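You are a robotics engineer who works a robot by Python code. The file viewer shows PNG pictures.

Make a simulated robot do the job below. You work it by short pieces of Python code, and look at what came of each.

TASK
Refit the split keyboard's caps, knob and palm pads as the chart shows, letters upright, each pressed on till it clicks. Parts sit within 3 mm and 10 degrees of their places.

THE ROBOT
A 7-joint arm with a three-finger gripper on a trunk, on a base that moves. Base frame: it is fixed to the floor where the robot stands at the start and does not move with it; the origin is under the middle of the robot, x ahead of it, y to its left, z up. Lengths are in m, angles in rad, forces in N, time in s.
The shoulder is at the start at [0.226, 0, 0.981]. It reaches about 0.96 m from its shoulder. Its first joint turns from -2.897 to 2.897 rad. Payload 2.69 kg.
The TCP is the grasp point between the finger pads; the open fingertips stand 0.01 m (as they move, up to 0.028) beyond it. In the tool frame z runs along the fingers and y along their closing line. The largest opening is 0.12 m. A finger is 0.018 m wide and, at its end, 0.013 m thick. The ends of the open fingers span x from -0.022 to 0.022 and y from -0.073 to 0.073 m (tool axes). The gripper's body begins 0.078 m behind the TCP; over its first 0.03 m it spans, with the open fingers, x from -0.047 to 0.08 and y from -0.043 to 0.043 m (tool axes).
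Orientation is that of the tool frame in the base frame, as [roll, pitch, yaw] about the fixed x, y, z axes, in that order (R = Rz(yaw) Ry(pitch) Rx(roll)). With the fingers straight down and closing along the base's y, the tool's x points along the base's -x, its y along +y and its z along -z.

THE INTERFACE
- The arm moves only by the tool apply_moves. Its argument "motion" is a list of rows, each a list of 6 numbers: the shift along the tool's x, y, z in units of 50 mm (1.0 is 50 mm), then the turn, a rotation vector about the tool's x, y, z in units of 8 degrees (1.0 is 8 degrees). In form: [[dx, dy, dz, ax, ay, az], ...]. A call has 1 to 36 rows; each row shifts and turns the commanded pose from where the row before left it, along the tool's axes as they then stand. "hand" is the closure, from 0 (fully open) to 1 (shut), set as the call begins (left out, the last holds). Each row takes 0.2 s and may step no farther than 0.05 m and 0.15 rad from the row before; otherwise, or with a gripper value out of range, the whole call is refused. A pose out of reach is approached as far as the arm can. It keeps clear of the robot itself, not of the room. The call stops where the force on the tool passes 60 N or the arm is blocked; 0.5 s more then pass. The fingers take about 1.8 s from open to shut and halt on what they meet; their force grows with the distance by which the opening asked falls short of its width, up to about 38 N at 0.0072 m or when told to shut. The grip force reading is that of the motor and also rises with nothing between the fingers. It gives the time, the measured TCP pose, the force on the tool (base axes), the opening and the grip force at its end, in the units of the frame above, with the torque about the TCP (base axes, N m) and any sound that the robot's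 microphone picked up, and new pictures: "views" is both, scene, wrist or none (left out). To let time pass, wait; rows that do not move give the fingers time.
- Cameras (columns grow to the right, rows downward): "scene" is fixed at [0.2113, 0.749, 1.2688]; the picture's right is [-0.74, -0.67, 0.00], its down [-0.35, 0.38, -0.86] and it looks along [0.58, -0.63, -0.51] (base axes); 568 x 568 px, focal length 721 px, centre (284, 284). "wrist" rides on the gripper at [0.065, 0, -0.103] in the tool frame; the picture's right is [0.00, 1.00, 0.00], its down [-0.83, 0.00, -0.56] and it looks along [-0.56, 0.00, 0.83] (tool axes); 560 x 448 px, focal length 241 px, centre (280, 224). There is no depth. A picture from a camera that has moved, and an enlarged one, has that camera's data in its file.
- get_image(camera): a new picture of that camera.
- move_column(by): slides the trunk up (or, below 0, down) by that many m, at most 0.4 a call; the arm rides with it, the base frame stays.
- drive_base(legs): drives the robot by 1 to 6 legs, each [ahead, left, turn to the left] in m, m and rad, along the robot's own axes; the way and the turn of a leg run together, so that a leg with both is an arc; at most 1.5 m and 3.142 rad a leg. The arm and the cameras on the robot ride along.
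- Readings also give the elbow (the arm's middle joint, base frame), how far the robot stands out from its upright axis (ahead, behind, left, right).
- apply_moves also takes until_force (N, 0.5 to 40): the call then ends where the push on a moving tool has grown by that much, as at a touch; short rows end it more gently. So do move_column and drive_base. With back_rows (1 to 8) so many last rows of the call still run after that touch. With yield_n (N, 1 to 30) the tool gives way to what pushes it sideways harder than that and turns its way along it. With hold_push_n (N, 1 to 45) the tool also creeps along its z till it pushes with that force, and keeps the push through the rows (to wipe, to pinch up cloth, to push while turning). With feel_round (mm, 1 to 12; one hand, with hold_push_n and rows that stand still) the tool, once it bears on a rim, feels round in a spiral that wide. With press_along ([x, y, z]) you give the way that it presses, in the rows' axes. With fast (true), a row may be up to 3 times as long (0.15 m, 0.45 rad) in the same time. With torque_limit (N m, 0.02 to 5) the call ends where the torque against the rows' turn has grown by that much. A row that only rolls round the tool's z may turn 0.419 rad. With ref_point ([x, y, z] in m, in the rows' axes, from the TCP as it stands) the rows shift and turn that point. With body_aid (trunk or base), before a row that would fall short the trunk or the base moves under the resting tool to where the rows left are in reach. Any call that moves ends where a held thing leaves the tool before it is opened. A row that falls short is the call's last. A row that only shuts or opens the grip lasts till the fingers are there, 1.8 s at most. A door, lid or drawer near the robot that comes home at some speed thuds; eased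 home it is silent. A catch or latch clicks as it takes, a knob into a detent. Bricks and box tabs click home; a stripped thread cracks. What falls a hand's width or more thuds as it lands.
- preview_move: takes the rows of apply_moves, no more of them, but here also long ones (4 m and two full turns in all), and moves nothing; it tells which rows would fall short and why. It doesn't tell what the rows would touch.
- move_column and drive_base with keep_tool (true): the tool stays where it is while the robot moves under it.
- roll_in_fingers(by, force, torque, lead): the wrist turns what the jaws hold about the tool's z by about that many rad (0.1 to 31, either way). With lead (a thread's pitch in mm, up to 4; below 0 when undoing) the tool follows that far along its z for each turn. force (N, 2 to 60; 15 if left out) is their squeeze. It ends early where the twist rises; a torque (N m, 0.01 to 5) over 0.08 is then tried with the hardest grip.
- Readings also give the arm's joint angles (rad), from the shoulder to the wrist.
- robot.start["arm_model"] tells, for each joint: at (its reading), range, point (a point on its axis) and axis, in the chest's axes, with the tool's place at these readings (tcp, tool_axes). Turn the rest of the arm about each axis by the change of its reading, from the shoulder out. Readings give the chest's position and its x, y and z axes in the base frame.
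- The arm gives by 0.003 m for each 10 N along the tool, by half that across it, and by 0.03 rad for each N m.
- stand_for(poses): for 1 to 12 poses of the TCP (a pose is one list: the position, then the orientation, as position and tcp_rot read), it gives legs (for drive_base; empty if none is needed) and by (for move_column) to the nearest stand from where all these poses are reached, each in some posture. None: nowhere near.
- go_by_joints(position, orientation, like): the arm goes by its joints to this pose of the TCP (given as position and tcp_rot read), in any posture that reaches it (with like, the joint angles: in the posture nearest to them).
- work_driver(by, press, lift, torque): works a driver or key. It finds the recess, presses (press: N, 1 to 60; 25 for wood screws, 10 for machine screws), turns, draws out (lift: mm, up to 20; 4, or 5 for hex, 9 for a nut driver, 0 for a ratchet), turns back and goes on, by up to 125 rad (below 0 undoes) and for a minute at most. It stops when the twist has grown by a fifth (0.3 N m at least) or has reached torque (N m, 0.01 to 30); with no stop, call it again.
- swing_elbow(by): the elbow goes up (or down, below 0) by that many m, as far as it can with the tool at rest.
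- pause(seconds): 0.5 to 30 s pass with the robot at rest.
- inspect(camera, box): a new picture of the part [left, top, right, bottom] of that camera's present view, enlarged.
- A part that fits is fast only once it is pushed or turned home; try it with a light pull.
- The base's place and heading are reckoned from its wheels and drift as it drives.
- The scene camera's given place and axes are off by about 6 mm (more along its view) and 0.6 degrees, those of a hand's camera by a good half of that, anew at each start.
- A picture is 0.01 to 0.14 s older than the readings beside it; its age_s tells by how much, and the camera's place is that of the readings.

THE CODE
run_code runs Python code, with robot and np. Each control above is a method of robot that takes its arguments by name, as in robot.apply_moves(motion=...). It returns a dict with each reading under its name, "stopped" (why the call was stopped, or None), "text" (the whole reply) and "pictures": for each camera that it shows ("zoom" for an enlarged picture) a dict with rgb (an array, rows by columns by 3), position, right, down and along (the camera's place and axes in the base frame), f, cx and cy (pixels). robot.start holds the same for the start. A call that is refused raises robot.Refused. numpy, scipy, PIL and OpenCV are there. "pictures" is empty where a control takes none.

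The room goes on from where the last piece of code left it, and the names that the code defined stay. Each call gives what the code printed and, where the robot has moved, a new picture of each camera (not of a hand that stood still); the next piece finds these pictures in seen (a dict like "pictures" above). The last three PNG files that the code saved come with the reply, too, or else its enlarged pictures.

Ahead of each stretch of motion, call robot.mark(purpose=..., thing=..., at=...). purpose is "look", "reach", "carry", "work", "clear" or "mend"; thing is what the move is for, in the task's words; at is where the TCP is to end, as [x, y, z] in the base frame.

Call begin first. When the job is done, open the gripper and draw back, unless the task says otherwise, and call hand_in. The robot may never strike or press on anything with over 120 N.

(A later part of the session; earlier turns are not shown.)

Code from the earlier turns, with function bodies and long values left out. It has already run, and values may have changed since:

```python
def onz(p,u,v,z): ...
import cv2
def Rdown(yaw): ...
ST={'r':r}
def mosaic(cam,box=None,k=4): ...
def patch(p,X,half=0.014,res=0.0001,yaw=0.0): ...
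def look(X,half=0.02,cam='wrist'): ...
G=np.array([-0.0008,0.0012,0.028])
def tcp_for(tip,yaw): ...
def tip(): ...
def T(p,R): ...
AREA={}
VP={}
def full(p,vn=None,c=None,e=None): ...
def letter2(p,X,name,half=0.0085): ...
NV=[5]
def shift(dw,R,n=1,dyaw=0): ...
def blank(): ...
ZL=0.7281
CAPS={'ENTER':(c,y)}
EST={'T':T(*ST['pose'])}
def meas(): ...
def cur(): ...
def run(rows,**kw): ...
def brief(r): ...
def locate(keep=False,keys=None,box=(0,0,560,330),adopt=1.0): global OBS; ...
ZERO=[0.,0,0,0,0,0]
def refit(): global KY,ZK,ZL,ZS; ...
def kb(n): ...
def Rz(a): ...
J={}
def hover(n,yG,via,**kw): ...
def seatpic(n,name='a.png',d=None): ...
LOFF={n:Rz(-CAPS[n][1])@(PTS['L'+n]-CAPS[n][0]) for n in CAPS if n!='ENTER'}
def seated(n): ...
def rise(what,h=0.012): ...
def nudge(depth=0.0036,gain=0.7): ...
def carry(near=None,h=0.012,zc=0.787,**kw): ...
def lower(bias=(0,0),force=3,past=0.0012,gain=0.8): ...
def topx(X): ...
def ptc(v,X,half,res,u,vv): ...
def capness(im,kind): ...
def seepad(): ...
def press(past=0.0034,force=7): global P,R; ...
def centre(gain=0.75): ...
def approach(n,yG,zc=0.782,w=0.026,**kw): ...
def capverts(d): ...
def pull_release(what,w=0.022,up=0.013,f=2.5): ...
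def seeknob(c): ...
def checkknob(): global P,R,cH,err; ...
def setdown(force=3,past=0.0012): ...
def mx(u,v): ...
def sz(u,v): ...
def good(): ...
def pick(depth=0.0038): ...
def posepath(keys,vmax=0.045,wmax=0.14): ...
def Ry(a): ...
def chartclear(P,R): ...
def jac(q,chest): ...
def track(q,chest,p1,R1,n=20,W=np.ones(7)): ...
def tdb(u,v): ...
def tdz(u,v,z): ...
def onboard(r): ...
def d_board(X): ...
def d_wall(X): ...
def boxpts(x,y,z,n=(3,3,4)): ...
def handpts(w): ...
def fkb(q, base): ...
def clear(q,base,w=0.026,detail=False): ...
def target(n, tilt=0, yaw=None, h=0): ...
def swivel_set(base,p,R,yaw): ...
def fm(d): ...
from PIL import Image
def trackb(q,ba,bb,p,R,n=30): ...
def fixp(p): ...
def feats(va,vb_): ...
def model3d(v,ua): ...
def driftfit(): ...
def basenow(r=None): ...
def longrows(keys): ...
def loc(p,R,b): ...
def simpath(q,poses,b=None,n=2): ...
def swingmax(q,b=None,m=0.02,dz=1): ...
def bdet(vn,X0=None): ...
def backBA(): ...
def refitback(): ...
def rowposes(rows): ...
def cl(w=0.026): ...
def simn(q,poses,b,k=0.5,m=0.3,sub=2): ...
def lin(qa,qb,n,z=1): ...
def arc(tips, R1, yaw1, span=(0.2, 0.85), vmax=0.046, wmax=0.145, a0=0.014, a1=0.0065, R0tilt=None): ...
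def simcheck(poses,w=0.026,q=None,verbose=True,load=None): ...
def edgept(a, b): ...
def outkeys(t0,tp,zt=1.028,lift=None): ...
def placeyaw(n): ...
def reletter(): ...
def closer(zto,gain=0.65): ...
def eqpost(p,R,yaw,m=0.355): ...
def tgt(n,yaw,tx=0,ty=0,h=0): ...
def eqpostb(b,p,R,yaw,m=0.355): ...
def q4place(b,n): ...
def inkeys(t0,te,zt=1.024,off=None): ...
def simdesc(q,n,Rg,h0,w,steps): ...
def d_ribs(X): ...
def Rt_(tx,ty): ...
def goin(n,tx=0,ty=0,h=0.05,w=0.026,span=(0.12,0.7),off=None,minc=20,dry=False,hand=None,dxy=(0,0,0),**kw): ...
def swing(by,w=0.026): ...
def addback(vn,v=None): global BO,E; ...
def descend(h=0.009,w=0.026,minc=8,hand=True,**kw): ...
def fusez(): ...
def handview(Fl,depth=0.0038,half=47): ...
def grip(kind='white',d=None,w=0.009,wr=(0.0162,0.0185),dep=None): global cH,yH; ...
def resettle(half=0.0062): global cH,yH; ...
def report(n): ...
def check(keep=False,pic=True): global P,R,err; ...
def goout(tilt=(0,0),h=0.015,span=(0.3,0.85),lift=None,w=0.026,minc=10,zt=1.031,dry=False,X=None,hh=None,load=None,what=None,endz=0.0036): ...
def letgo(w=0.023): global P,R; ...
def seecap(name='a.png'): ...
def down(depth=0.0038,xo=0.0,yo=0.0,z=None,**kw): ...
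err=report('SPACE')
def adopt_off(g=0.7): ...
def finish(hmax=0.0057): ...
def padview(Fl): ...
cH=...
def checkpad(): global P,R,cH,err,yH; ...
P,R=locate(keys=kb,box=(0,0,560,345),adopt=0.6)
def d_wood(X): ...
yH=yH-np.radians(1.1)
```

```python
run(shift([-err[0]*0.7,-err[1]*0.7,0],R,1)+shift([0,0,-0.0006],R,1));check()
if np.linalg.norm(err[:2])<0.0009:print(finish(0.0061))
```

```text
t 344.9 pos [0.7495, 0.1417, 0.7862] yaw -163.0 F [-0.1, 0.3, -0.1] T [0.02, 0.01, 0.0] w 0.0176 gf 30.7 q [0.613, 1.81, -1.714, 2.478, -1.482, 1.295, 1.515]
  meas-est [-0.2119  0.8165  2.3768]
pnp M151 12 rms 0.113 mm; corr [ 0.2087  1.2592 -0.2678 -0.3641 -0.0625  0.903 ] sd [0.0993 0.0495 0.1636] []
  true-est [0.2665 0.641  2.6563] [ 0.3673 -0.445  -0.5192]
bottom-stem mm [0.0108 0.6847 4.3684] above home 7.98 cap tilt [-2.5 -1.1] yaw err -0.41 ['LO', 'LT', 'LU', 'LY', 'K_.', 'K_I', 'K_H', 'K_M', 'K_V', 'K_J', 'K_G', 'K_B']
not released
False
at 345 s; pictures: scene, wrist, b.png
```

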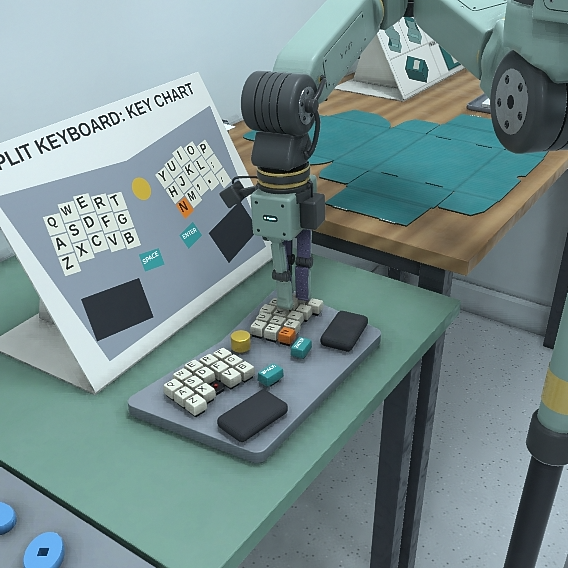

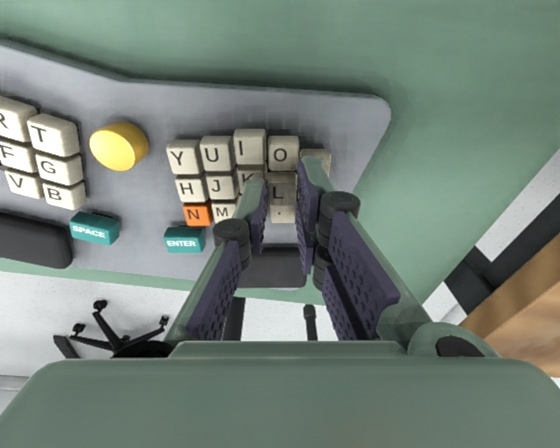

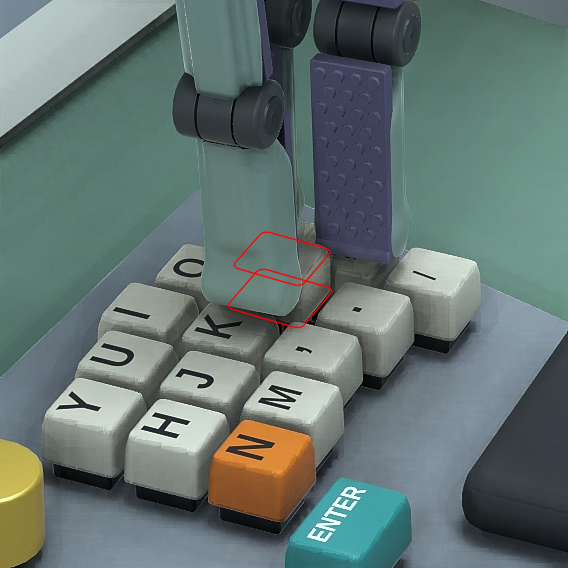

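```python
run(shift([-err[0]*0.7,-err[1]*0.7,-0.0012],R,1)+shift([0,0,-0.0019],R,2));check()
if np.linalg.norm(err[:2])<0.0009:print(finish(0.0061))
```

```text
t 345.7 pos [0.7503, 0.1406, 0.7835] yaw -163.0 F [1.3, -1.1, 1.3] T [-0.05, -0.08, -0.02] w 0.0176 gf 31.7 q [0.614, 1.806, -1.726, 2.478, -1.492, 1.292, 1.515]
  meas-est [-0.3104  0.1777 -0.085 ]
pnp M152 10 rms 0.111 mm; corr [ 0.838   0.2052 -0.583  -0.2505  0.9377  2.3741] sd [0.1029 0.0516 0.1774] []
  true-est [ 0.1576 -0.4289 -0.3261] [ 0.5935 -0.5141  0.0013]
bottom-stem mm [ 0.1783 -0.2033  0.9417] above home 4.55 cap tilt [-2.5 -1.1] yaw err -0.41 ['LO', 'LT', 'LU', 'LY', 'K_.', 'K_I', 'K_H', 'K_J', 'K_G', 'K_B']
t 346.9 pos [0.7485, 0.1417, 0.7866] yaw -162.9 F [0.4, 0.1, 0.4] T [0.04, 0.01, 0.05] w 0.0222 gf 0.1 q [0.618, 1.82, -1.719, 2.513, -1.539, 1.281, 1.559]
  meas-est [ 0.1095  1.6069 -0.8078]
pnp M153 11 rms 0.122 mm; corr [-0.4179  0.28   -0.8445 -0.9514  0.3546  2.056 ] sd [0.0981 0.051  0.1805] []
  true-est [ 0.3184  0.5846 -1.706 ] [0.239  0.6065 2.0423]
tips over seated tops mm 2.793817058598269
letter off its place (if 1 mm proud) mm [-0.1718 -0.2219  0.    ]
t 348.8 pos [0.7485, 0.1392, 0.7823] yaw -162.9 F [0.4, 0.4, 2.9] T [0.04, 0.03, -0.03] w 0.0043 gf 0.0 q [0.618, 1.815, -1.735, 2.515, -1.557, 1.276, 1.559]
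  >> heard: snap
  meas-est [-0.2961 -0.6842  2.2677]
pnp M154 11 rms 0.124 mm; corr [-0.419   0.8552  0.0361  0.5748  1.0829  2.485 ] sd [0.1069 0.0477 0.2073] []
  true-est [-0.1739 -0.6039  1.7256] [1.0226 1.4007 0.325 ]
tips vs seated tops mm -1.6747900325745357
True
at 349 s; pictures: scene, wrist, b.png, a.png
```

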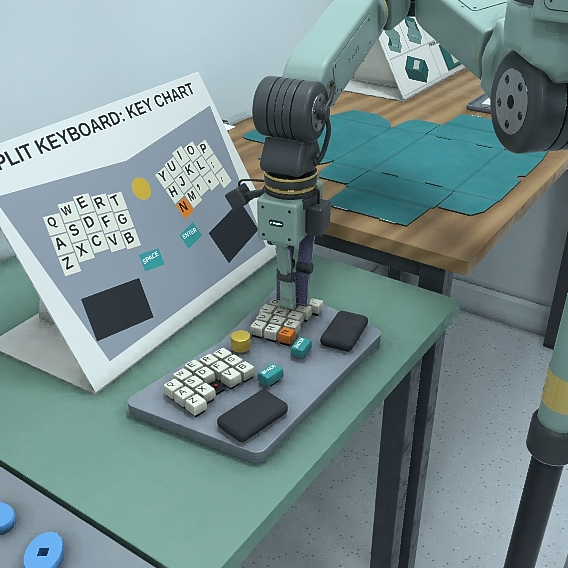

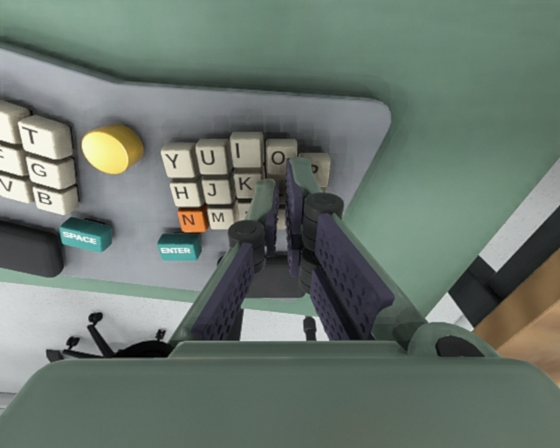

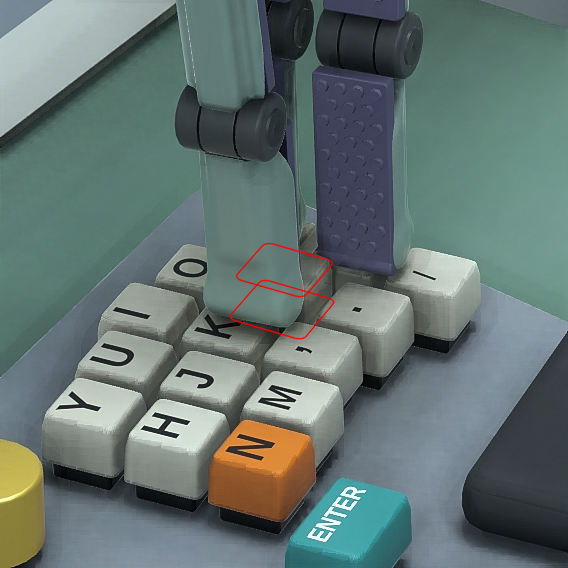

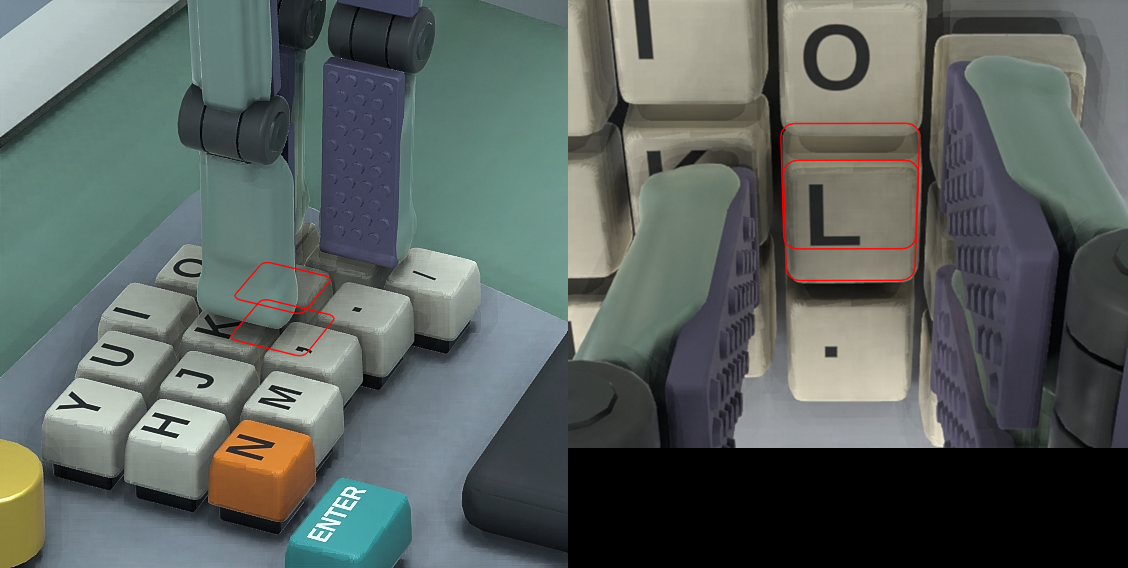

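```python
if goin('C',2,0.5,h=0.055,span=(0.1,0.75),minc=18):
    swing(0.105);P,R=locate(box=(0,0,560,345),adopt=0.7);print(list(ST['det']))
    Pm,Rm=meas();EST['T']=T(cur()[0]+0.7*((Pm+np.array(ST['r']['position']))/2+[0.0008,0.0002,0]-cur()[0]),Rm)
    qs,wst=simcheck([(CAPS['C'][0]+[0,0,h]-J['RG']@G,J['RG']) for h in (0.04,0.02,0.008,0.006,0.006,0,-0.004,-0.005,-0.005,-0.005)])
    if wst['board'][0]>10:descend(0.006) and seecap()
```

```text
worst board 32(finger) rib 52(finger) wall 45(body) wood 42(finger) | end board 42(forearm) rib 76(finger) wall 45(body) wood 42(finger) | q [ 0.43  1.66 -1.68  1.15 -1.43  1.54 -1.39] elbow [ 0.849 -0.145  1.067] margin [2.12 0.23 0.85 0.05 1.33 0.13 1.45]
23 every row is in reach
t 354.0 pos [1.1394, 0.053, 0.8149] yaw -61.1 F [0.7, 0.3, -0.5] T [0.0, -0.02, 0.0] w 0.0043 gf 0.2 q [0.44, 1.585, -1.56, 1.15, -1.553, 1.621, -1.379]
  meas-est [-0.9843 -2.4026 -0.1353]
   elbow [0.8518, -0.1503, 1.0439] board 36(forearm) rib 78(body) wall 45(body) wood 38(finger)
t 355.4 pos [1.1394, 0.0531, 0.8151] yaw -61.1 F [0.5, -0.1, 0.1] T [0.0, -0.02, 0.01] w 0.0043 gf 0.1 q [0.342, 1.925, -2.135, 1.152, -0.983, 1.285, -1.485]
   elbow [0.8425, -0.1146, 1.1443] board 56(body) rib 78(body) wall 46(body) wood 39(finger)
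pnp M155 1 rms 0.013 mm; corr [ 1.2563 -0.7984  0.3566 -0.2423 -0.3499 -0.0034] sd [0.2287 0.3328 0.9863] []
  true-est [ 0.8631 -4.3568 -0.1669] [-3.7633 -2.3479 -6.2687]
['LC']
worst board 13(forearm) rib 62(body) wall 45(body) wood 20(side) | end board 13(forearm) rib 62(body) wall 45(body) wood 20(side) | q [ 0.34  1.81 -2.12  1.14 -1.09  1.24 -1.46] elbow [ 0.853 -0.117  1.104] margin [2.52 0.26 0.44 1.1  1.78 0.73 1.52]
worst board 21(forearm) rib 65(body) wall 45(body) wood 20(side) | end board 21(forearm) rib 65(body) wall 45(body) wood 20(side) | q [ 0.35  1.82 -2.11  1.14 -1.08  1.25 -1.46] elbow [ 0.852 -0.118  1.11 ] margin [2.52 0.25 0.44 1.11 1.78 0.73 1.52]
t 356.8 pos [1.1371, 0.0549, 0.7639] yaw -60.6 F [0.5, 0.2, -1.0] T [-0.01, -0.03, 0.06] w 0.025 gf 0.1 q [0.34, 1.829, -2.121, 1.145, -1.07, 1.244, -1.463]
  meas-est [-2.5953 -0.0248 -0.8827]
   elbow [0.854, -0.1149, 1.1117] board 21(forearm) rib 65(body) wall 45(body) wood 21(side)
no landmarks
  true-est [-1.2527 -0.7629 -0.1949] [-3.1771 -0.1941  2.8966]
cap moved [-1.3702  0.2236  0.    ] -0.1 (120, 0.58) z size/cam/tcp/pnp [5.6 5.7 4.7 5.8] | rel to tips [1.1727 0.6259 5.3522] dyaw -0.3 []
at 357 s; pictures: scene, wrist, a.png
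```

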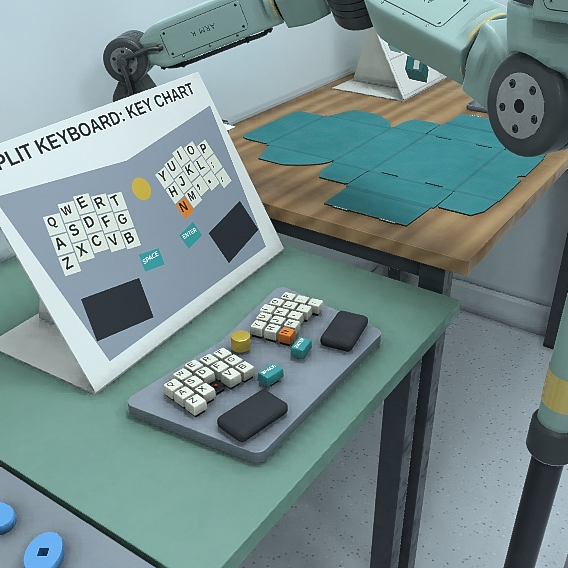

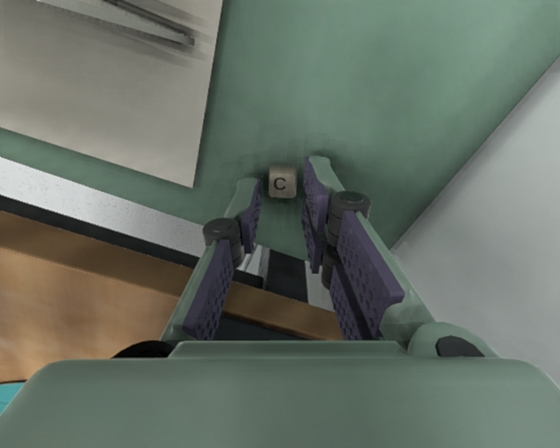

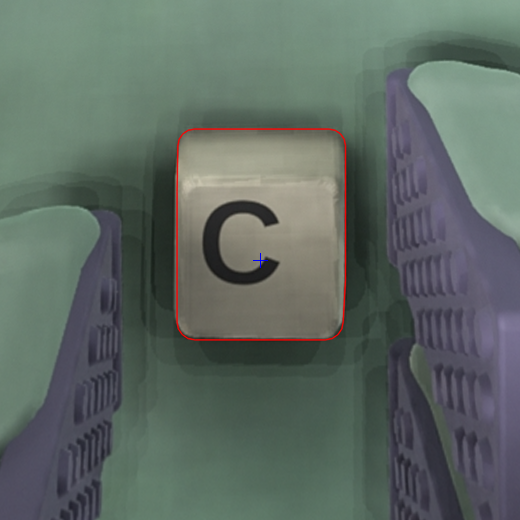

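```python
CAPS['C']=(J['c'],J['y'])
v=full(look(J['c']),None,None,VP['M%d'%NV[0]]);AREA.pop('tmp',None);uv=letter2(v,J['c']+Rz(J['y'])@LOFF['C'],'tmp');AREA['LC']=AREA.pop('tmp');LOFF['C']=Rz(-J['y'])@(onz(v,*uv,ZL)-J['c']);print(AREA['LC'],LOFF['C']*1000)
down(0.0038,xo=0.0004,until_force=4);cl()
if abs(J['off'][0])<0.0014 and 0.0035<-J['off'][2]<0.005 and not ST['r']['stopped']:print(grip())
```

```text
2682 [1.5852 2.4579 0.    ]
t 357.7 pos [1.1387, 0.0566, 0.758] yaw -60.6 F [0.4, 0.5, -0.2] T [0.01, 0.02, -0.02] w 0.025 gf 0.0 q [0.335, 1.815, -2.126, 1.138, -1.075, 1.237, -1.463]
  meas-est [-1.2711  0.7665  1.8192]
pnp M157 1 rms 0.008 mm; corr [ 0.7603 -0.2123  0.232  -0.0238 -0.0749  0.0048] sd [0.2087 0.4134 0.9139] []
  true-est [ 0.3816 -0.3459  2.1816] [-2.3358 -1.5011  2.4143]
cap moved [ 0.832  -0.4045  0.    ] -0.2 (120, 0.85) z size/cam/tcp/pnp [-1.5 -1.4 -1.2 -0.9] | rel to tips [ 0.1572 -0.9745 -1.3704] dyaw -0.53 ['LC']
   elbow [0.8499, -0.1158, 1.1067] board 15(forearm) rib 63(body) wall 45(body) wood 22(side)
at 358 s; pictures: scene, wrist, a.png
```

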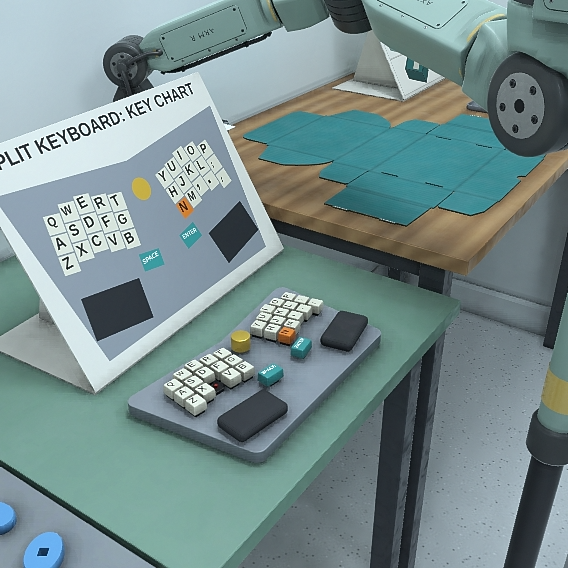

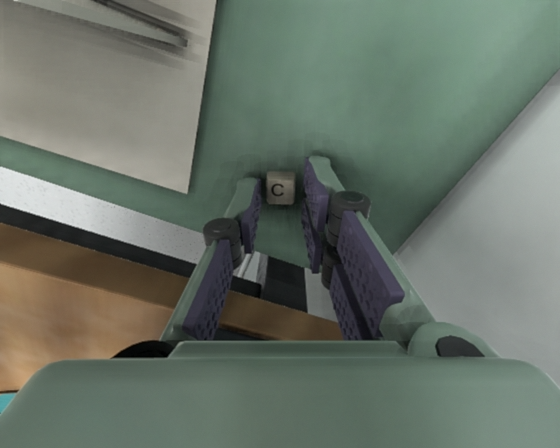

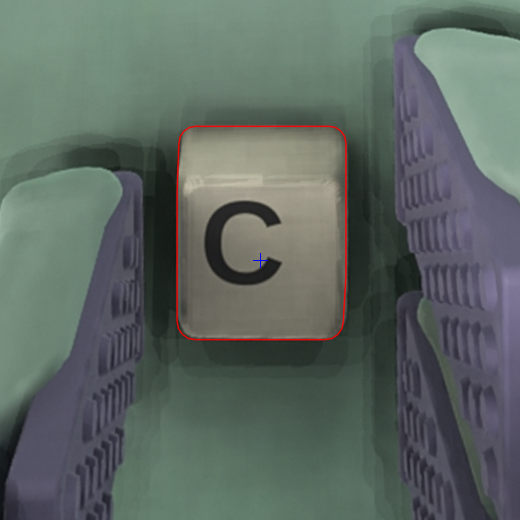

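```python
old=np.array(Image.open('s_now.png').resize((568,568),Image.LANCZOS).convert('L')).astype(np.float32)
def chartshift():
    new=cv2.cvtColor(robot.get_image(camera='scene')['pictures']['scene']['rgb'],cv2.COLOR_RGB2GRAY).astype(np.float32)
    return [np.round(cv2.phaseCorrelate(old[y:y+64,x:x+64].copy(),new[y:y+64,x:x+64].copy(),cv2.createHanningWindow((64,64),cv2.CV_32F))[0],2) for x,y in ((20,120),(130,90),(50,200))]
s=chartshift();print(s)
if np.abs(s).max()<0.4:
    run([[0,-0.0004/0.05,0.0013/0.05,0,0,0],[0,0,0.0009/0.05,0,0,0]]);seecap();cl();print(chartshift())
    if abs(J['off'][0])<0.0014 and 0.0035<-J['off'][2]<0.005:print(grip())
```

```text
[array([ 0.03, -0.01]), array([0., 0.]), array([-0.01,  0.01])]
t 358.3 pos [1.1389, 0.0571, 0.7554] yaw -60.6 F [0.2, 0.5, 0.4] T [0.01, 0.0, -0.01] w 0.025 gf 0.0 q [0.333, 1.812, -2.128, 1.138, -1.077, 1.234, -1.461]
  meas-est [-1.1039  0.866   1.1385]
pnp M158 1 rms 0.013 mm; corr [ 1.5455  0.4294  0.0533  0.0411 -0.119  -0.0067] sd [0.2109 0.4221 0.9107] []
  true-est [ 0.876  -0.2212  1.0571] [-3.7227 -1.0529  3.0101]
cap moved [ 0.8787 -0.4191  0.    ] 0.0 (120, 0.78) z size/cam/tcp/pnp [-4.3 -4.5 -3.8 -4.3] | rel to tips [ 0.0274 -1.0417 -4.1705] dyaw -0.3 ['LC']
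   elbow [0.852, -0.1159, 1.1047] board 13(forearm) rib 62(body) wall 45(body) wood 22(side)
[array([0.03, 0.01]), array([0.02, 0.03]), array([-0.01,  0.02])]
t 359.3 pos [1.1388, 0.0571, 0.7552] yaw -60.6 F [0.2, 0.3, 0.8] T [-0.03, 0.01, -0.02] w 0.0179 gf 32.2 q [0.333, 1.812, -2.128, 1.138, -1.079, 1.234, -1.461]
  >> mean force: [0.05, -0.25, 0.1]
  meas-est [-1.201   0.9164  0.9391]
   elbow [0.8519, -0.1167, 1.1055] board 13(forearm) rib 62(body) wall 45(body) wood 22(side)
in hand [-0.3746  0.0156 -4.173 ] yaw -178.53 (120, 0.78)
True
at 359 s; pictures: scene, wrist, a.png
```

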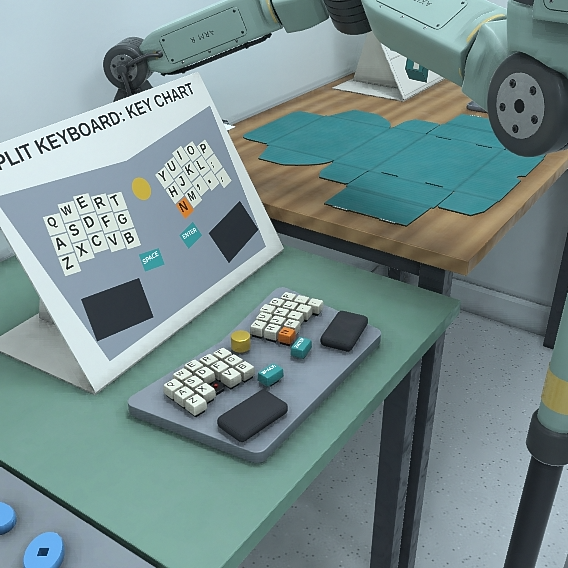

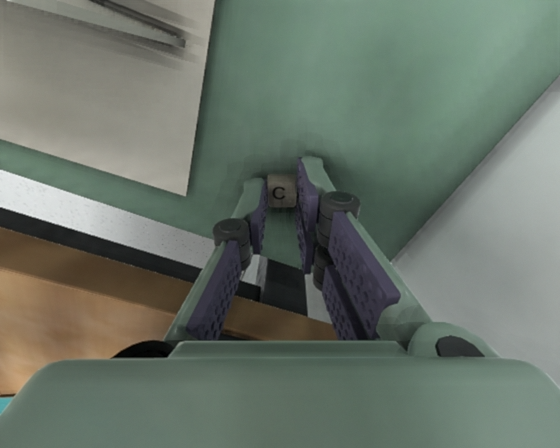

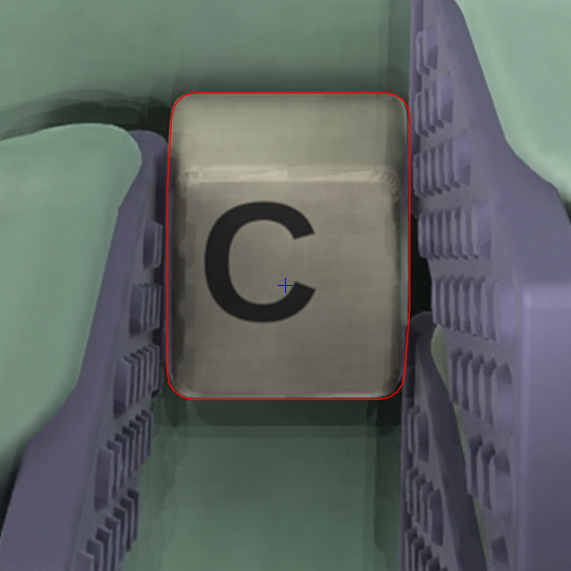

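```python
if goout((0.6,0),h=0.014,lift=(0.002,0.008,0),span=(0.33,0.9),minc=12):
    resettle();check()
```

```text
worst board 18(forearm) rib 63(body) wall 43(body) wood 22(side) load 33(load) | end board 119(finger) rib 118(finger) wall 314(elbow) wood 253(elbow) | q [ 0.04  1.75 -1.68  2.21 -1.5   1.36  2.21] elbow [ 0.867 -0.006  1.1  ] margin [2.35 0.05 0.44 0.36 1.37 0.27 0.79]
28 -183.96869593423415 every row is in reach
t 365.3 pos [0.7073, 0.3127, 0.7981] yaw -183.9 F [-0.5, 0.5, 0.7] T [0.02, 0.04, -0.03] w 0.0179 gf 32.4 q [0.037, 1.806, -1.707, 2.21, -1.463, 1.316, 2.194]
  meas-est [-0.5609 -0.779   2.2374]
settled in the fingers by [ 0.0819 -0.0808  0.0033] mm -2.04 deg; match 0.856
pnp M159 16 rms 0.127 mm; corr [-0.5395  0.4696 -1.1364 -0.3563  1.1663  2.0704] sd [0.0848 0.0584 0.115 ] [('K_G', np.float64(0.32))]
  true-est [-0.903  -1.4016  1.5435] [-3.4436  1.1428  4.0794]
bottom-stem mm [-1.0011 -1.7426 15.5485] above home 19.17 cap tilt [0.4 1.6] yaw err 0.24 ['LE', 'LQ', 'LR', 'LT', 'LU', 'LW', 'LY', 'K_,', 'K_H', 'K_M', 'K_Z', 'K_A', 'K_S', 'K_D', 'K_J', 'K_G']
at 365 s; pictures: scene, wrist, a.png, b.png
```

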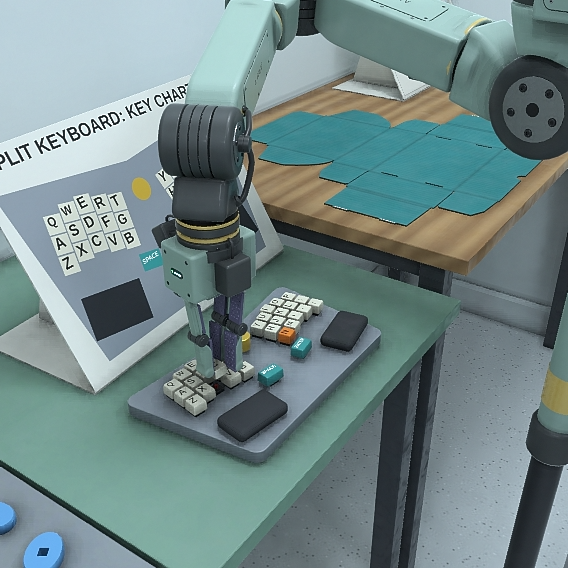

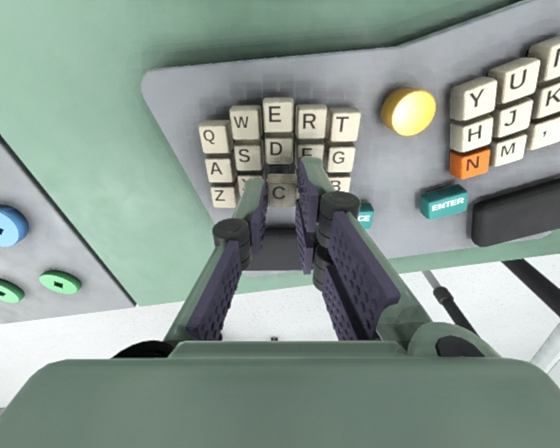

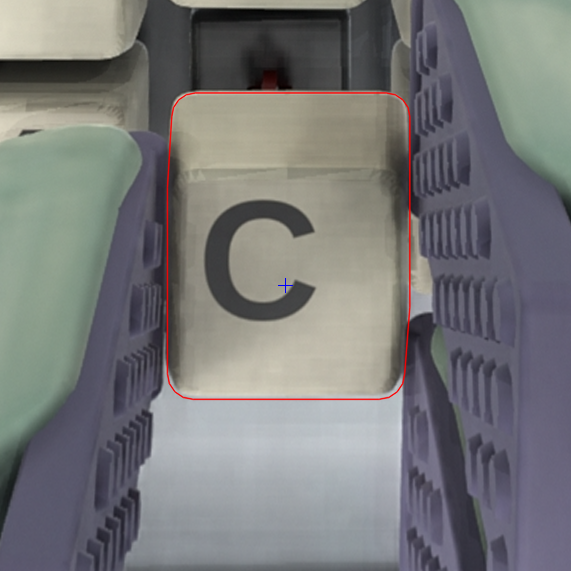

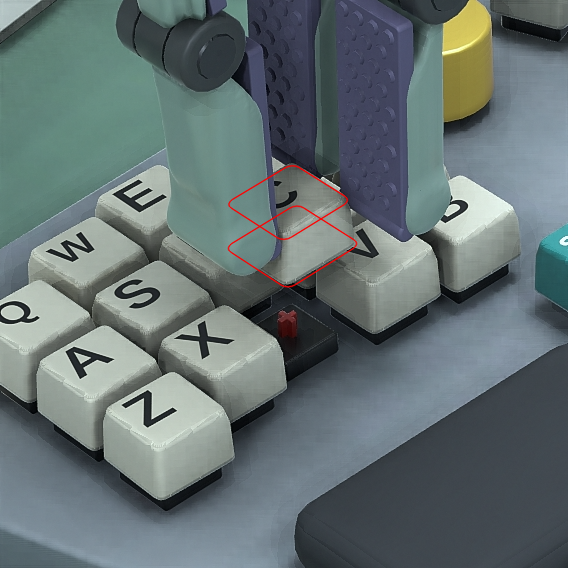

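```python
cH=cH+[0.0001,0,0];closer(0.0108,gain=0.6)
if np.linalg.norm(err[:2])<0.0015:
    r=lower(force=3,past=-0.003,gain=0.7)
```

```text
t 366.2 pos [0.7079, 0.3128, 0.7918] yaw -183.8 F [0.2, -0.6, -0.4] T [0.01, 0.03, 0.0] w 0.0179 gf 32.5 q [0.035, 1.799, -1.721, 2.208, -1.477, 1.309, 2.194]
  meas-est [ 0.7028 -0.5021 -0.7055]
pnp M160 15 rms 0.125 mm; corr [-0.8114  0.7292 -0.8371  0.4537  0.0321  1.1641] sd [0.0737 0.0576 0.1115] [('K_G', np.float64(0.32))]
  true-est [ 0.45   -1.0443 -0.9481] [-0.0601  0.5373  0.1553]
bottom-stem mm [ 0.1313 -1.7498  9.8519] above home 13.47 cap tilt [0.5 1.6] yaw err 0.24 ['LE', 'LQ', 'LR', 'LT', 'LU', 'LW', 'LY', 'K_H', 'K_M', 'K_Z', 'K_A', 'K_S', 'K_D', 'K_J', 'K_G']
at 366 s; pictures: scene, wrist, b.png
```

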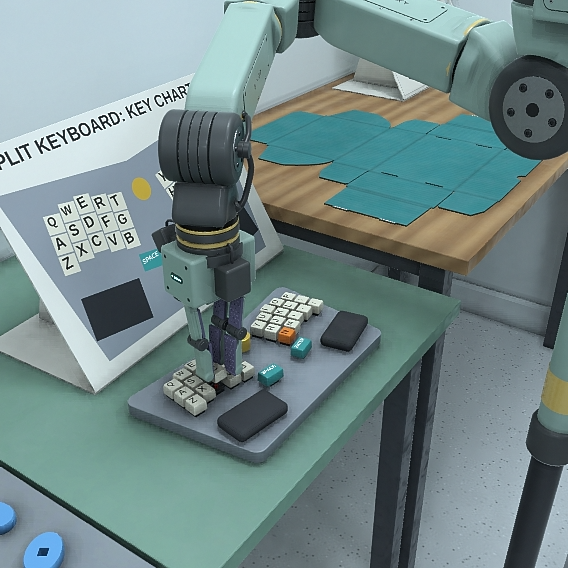

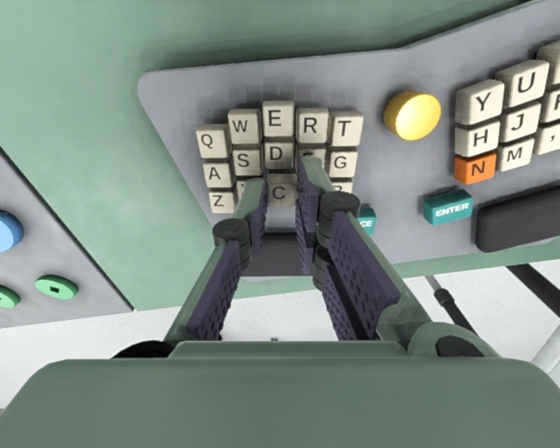

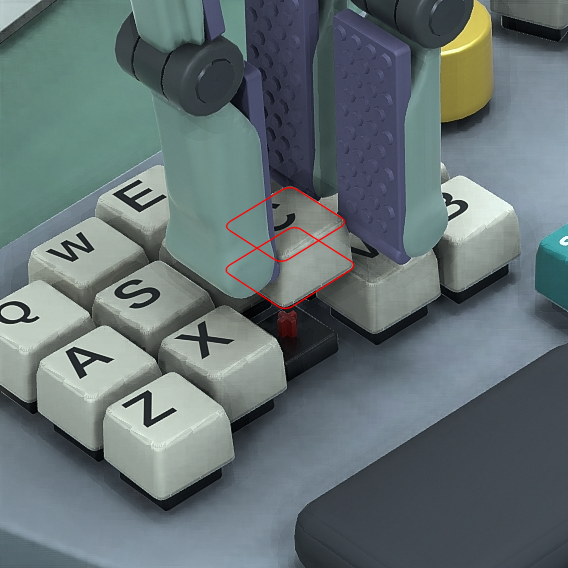

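```python
r=lower(force=3,past=-0.0035,gain=0.85)
```

```text
t 367.8 pos [0.7067, 0.314, 0.7822] yaw -183.9 F [-0.8, -0.8, 1.4] T [-0.05, -0.05, -0.03] w 0.0179 gf 32.3 q [0.021, 1.787, -1.744, 2.199, -1.496, 1.299, 2.203]
  meas-est [-0.2814  1.3588  0.2943]
pnp M161 14 rms 0.122 mm; corr [-1.709  -0.2349  0.183  -0.1536  0.4798  2.3864] sd [0.0637 0.0479 0.1099] [('K_G', np.float64(0.32))]
  true-est [-0.8776  0.9565  0.7531] [-0.2888  1.388   0.0686]
bottom-stem mm [-0.9046  0.6843  0.6348] above home 4.25 cap tilt [0.6 1.6] yaw err 0.25 ['LE', 'LQ', 'LR', 'LT', 'LW', 'LY', 'K_H', 'K_M', 'K_Z', 'K_A', 'K_S', 'K_D', 'K_J', 'K_G']
at 368 s; pictures: scene, wrist, b.png
```

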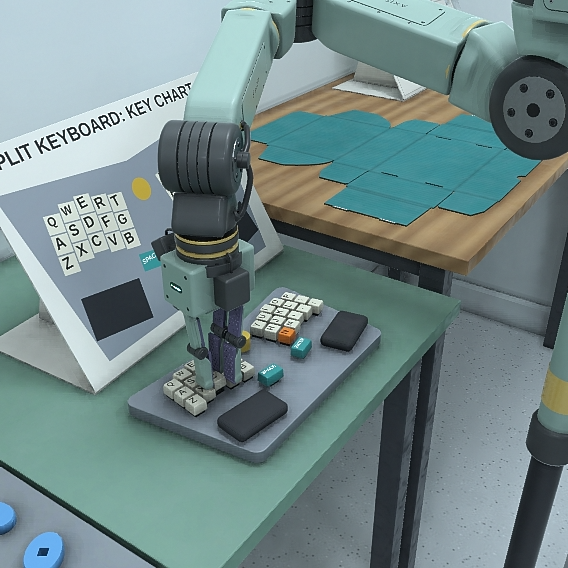

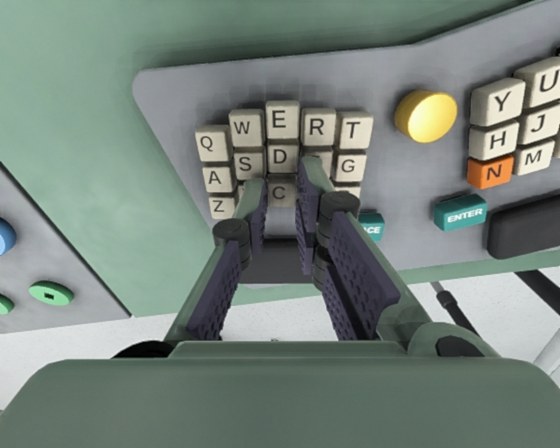

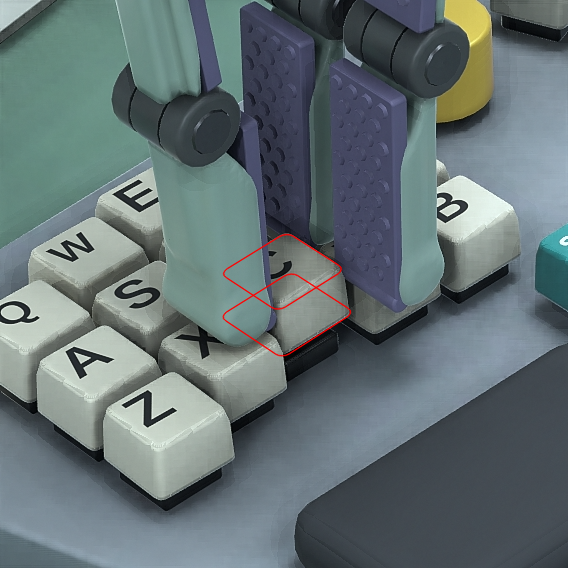

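```python
run(shift([-err[0]*0.6,-err[1]*0.6,0.0003],R,1));check()
if np.linalg.norm(err[:2])<0.0009:print(finish(0.0058))
```

```text
t 368.3 pos [0.7084, 0.3148, 0.7842] yaw -183.8 F [0.7, 0.1, 0.4] T [-0.02, 0.01, 0.03] w 0.0179 gf 32.3 q [0.024, 1.789, -1.74, 2.201, -1.494, 1.299, 2.199]
  meas-est [0.7652 0.3938 0.7702]
pnp M162 14 rms 0.127 mm; corr [-0.8168  0.9291 -0.0041  0.5387  0.9115  1.6424] sd [0.0662 0.0494 0.1104] [('K_G', np.float64(0.32))]
  true-est [ 0.073  -0.0635  0.5707] [ 0.6942 -1.7622 -0.1611]
bottom-stem mm [-0.2296  0.2336  1.505 ] above home 5.12 cap tilt [0.5 1.6] yaw err 0.24 ['LE', 'LQ', 'LR', 'LT', 'LW', 'LY', 'K_H', 'K_M', 'K_Z', 'K_A', 'K_S', 'K_D', 'K_J', 'K_G']
t 369.3 pos [0.708, 0.3144, 0.7857] yaw -183.8 F [0.3, 0.2, 0.5] T [-0.02, 0.0, -0.05] w 0.0218 gf 0.0 q [0.03, 1.792, -1.735, 2.204, -1.489, 1.302, 2.197]
  meas-est [ 0.4851  0.2708 -1.8298]
pnp M163 15 rms 0.127 mm; corr [-0.2986 -0.3333  0.8445 -0.0403 -0.3775  2.0029] sd [0.0657 0.0515 0.109 ] [('K_G', np.float64(0.31))]
  true-est [ 0.5041 -1.2355 -1.1606] [ 0.4051  0.8059 -0.0263]
tips over seated tops mm 3.339280096261721
letter off its place (if 1 mm proud) mm [ 0.1821 -0.0259  0.    ]
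t 370.9 pos [0.7064, 0.3149, 0.7822] yaw -183.8 F [0.4, -0.8, 4.8] T [-0.09, -0.02, -0.03] w 0.0046 gf 0.0 q [0.023, 1.785, -1.747, 2.203, -1.501, 1.297, 2.203]
  >> heard: snap
  meas-est [-0.7016  0.303   1.8785]
pnp M164 15 rms 0.123 mm; corr [-0.5196  2.4131  1.015   0.6945  0.6482  2.3375] sd [0.0614 0.0469 0.1032] [('K_G', np.float64(0.32))]
  true-est [-0.3431  0.2654  2.0267] [-0.7733 -0.1495  0.3297]
tips vs seated tops mm -1.3732687277571154
True
at 371 s; pictures: scene, wrist, b.png, a.png
```

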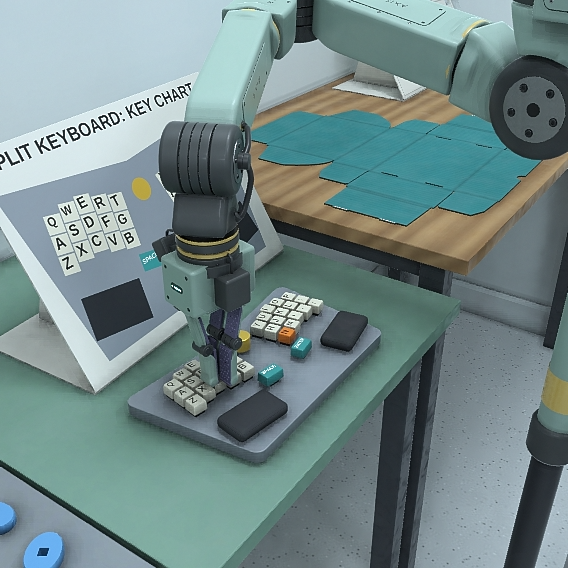

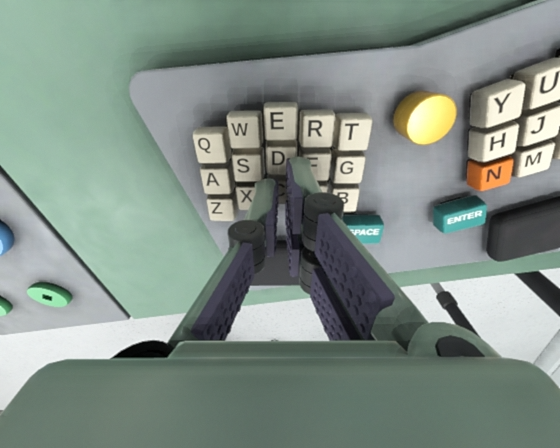

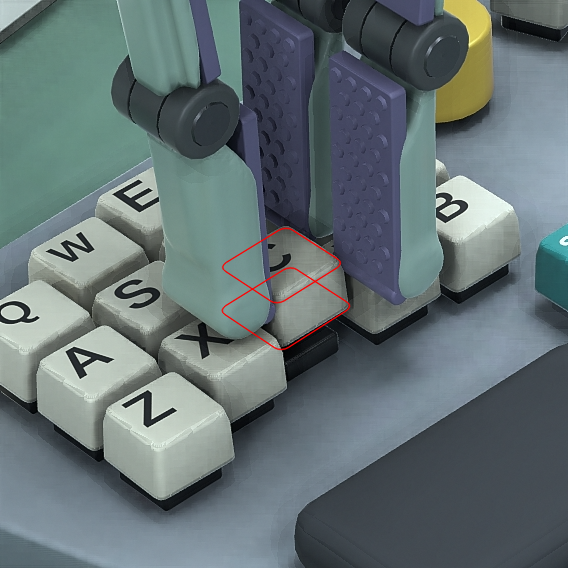

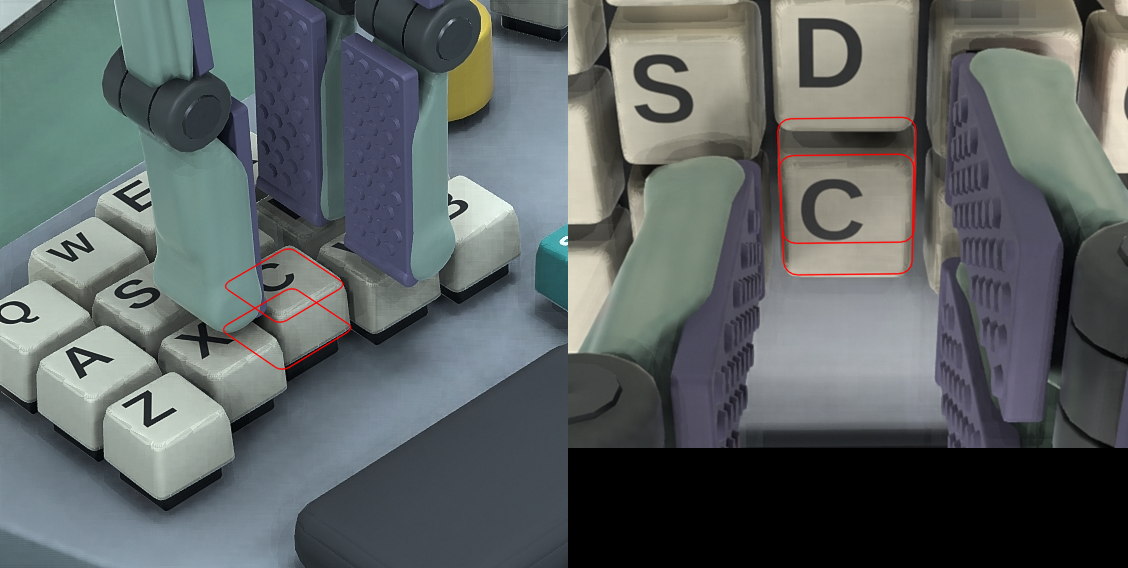

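```python
te=np.array([0.70,0.275,0.93]);yE=ST['yaw']
robot.mark(purpose="clear",thing="C cap",at=list(tcp_for(te,yE)))
run(shift([0,0,0.014],R,1))
rows,poses=arc([tip()+[0,0,0.04],te],Rdown(yE),yE,span=(0,1),a1=0.012);qs,wst=simcheck(poses,0.08);t=robot.preview_move(motion=rows)['text'];print(t)
if 'every row is in reach' in t and min(v[0] for v in wst.values())>40:
    ST['ytarget']=yE;r=run(rows+[ZERO]*2,hand=0.0)
    P,R=locate(keys=kb,box=(0,0,560,345));v=ST['view']
    im,Pn=patch(v,np.array([0.70,0.235,ZK]),0.185,0.00025);Image.fromarray(im[300:1180]).save('a.png')
    z=mosaic('scene',[120,270,400,470]);Image.fromarray(z['rgb'][270*4:470*4,120*4:400*4]).save('b.png')
    z=mosaic('scene',[0,130,290,400]);Image.fromarray(z['rgb'][130*4:400*4,0:290*4]).save('c.png')
```

```text
t 371.5 pos [0.7049, 0.3154, 0.7932] yaw -183.8 F [-0.2, -0.3, 0.0] T [-0.01, 0.0, 0.01] w 0.0046 gf 0.1 q [0.026, 1.801, -1.717, 2.203, -1.471, 1.309, 2.197]
  meas-est [-2.0157  1.8017 -0.4511]
worst board 118(finger) rib 128(finger) wall 318(elbow) wood 272(elbow) | end board 195(elbow) rib 210(elbow) wall 331(elbow) wood 297(elbow) | q [ 0.16  1.84 -1.23  2.21 -1.15  1.67  2.18] elbow [ 0.855 -0.048  1.145] margin [2.7  0.28 0.86 0.35 1.41 0.34 0.81]
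every row is in reach
t 373.4 pos [0.7001, 0.2788, 0.9579] yaw -183.9 F [-0.6, -0.5, 0.7] T [0.0, 0.0, -0.01] w 0.1201 gf 0.0 q [0.178, 1.909, -1.264, 2.215, -1.122, 1.597, 2.149]
  >> mean force: [-0.15, -0.28, 0.12]
  meas-est [-0.9545  2.4782 -0.6846]
pnp M165 28 rms 0.142 mm; corr [-0.1103  1.6231 -0.8881  1.0074  0.2903  0.2259] sd [0.3287 0.2264 0.1102] [('K_F', np.float64(0.25)), ('K_G', np.float64(0.27)), ('K_C', np.float64(0.3))]
  true-est [-1.3775  1.3422 -0.9291] [ 2.4473 -3.0988 -1.0606]
at 373 s; pictures: scene, wrist, a.png, b.png, c.png
```

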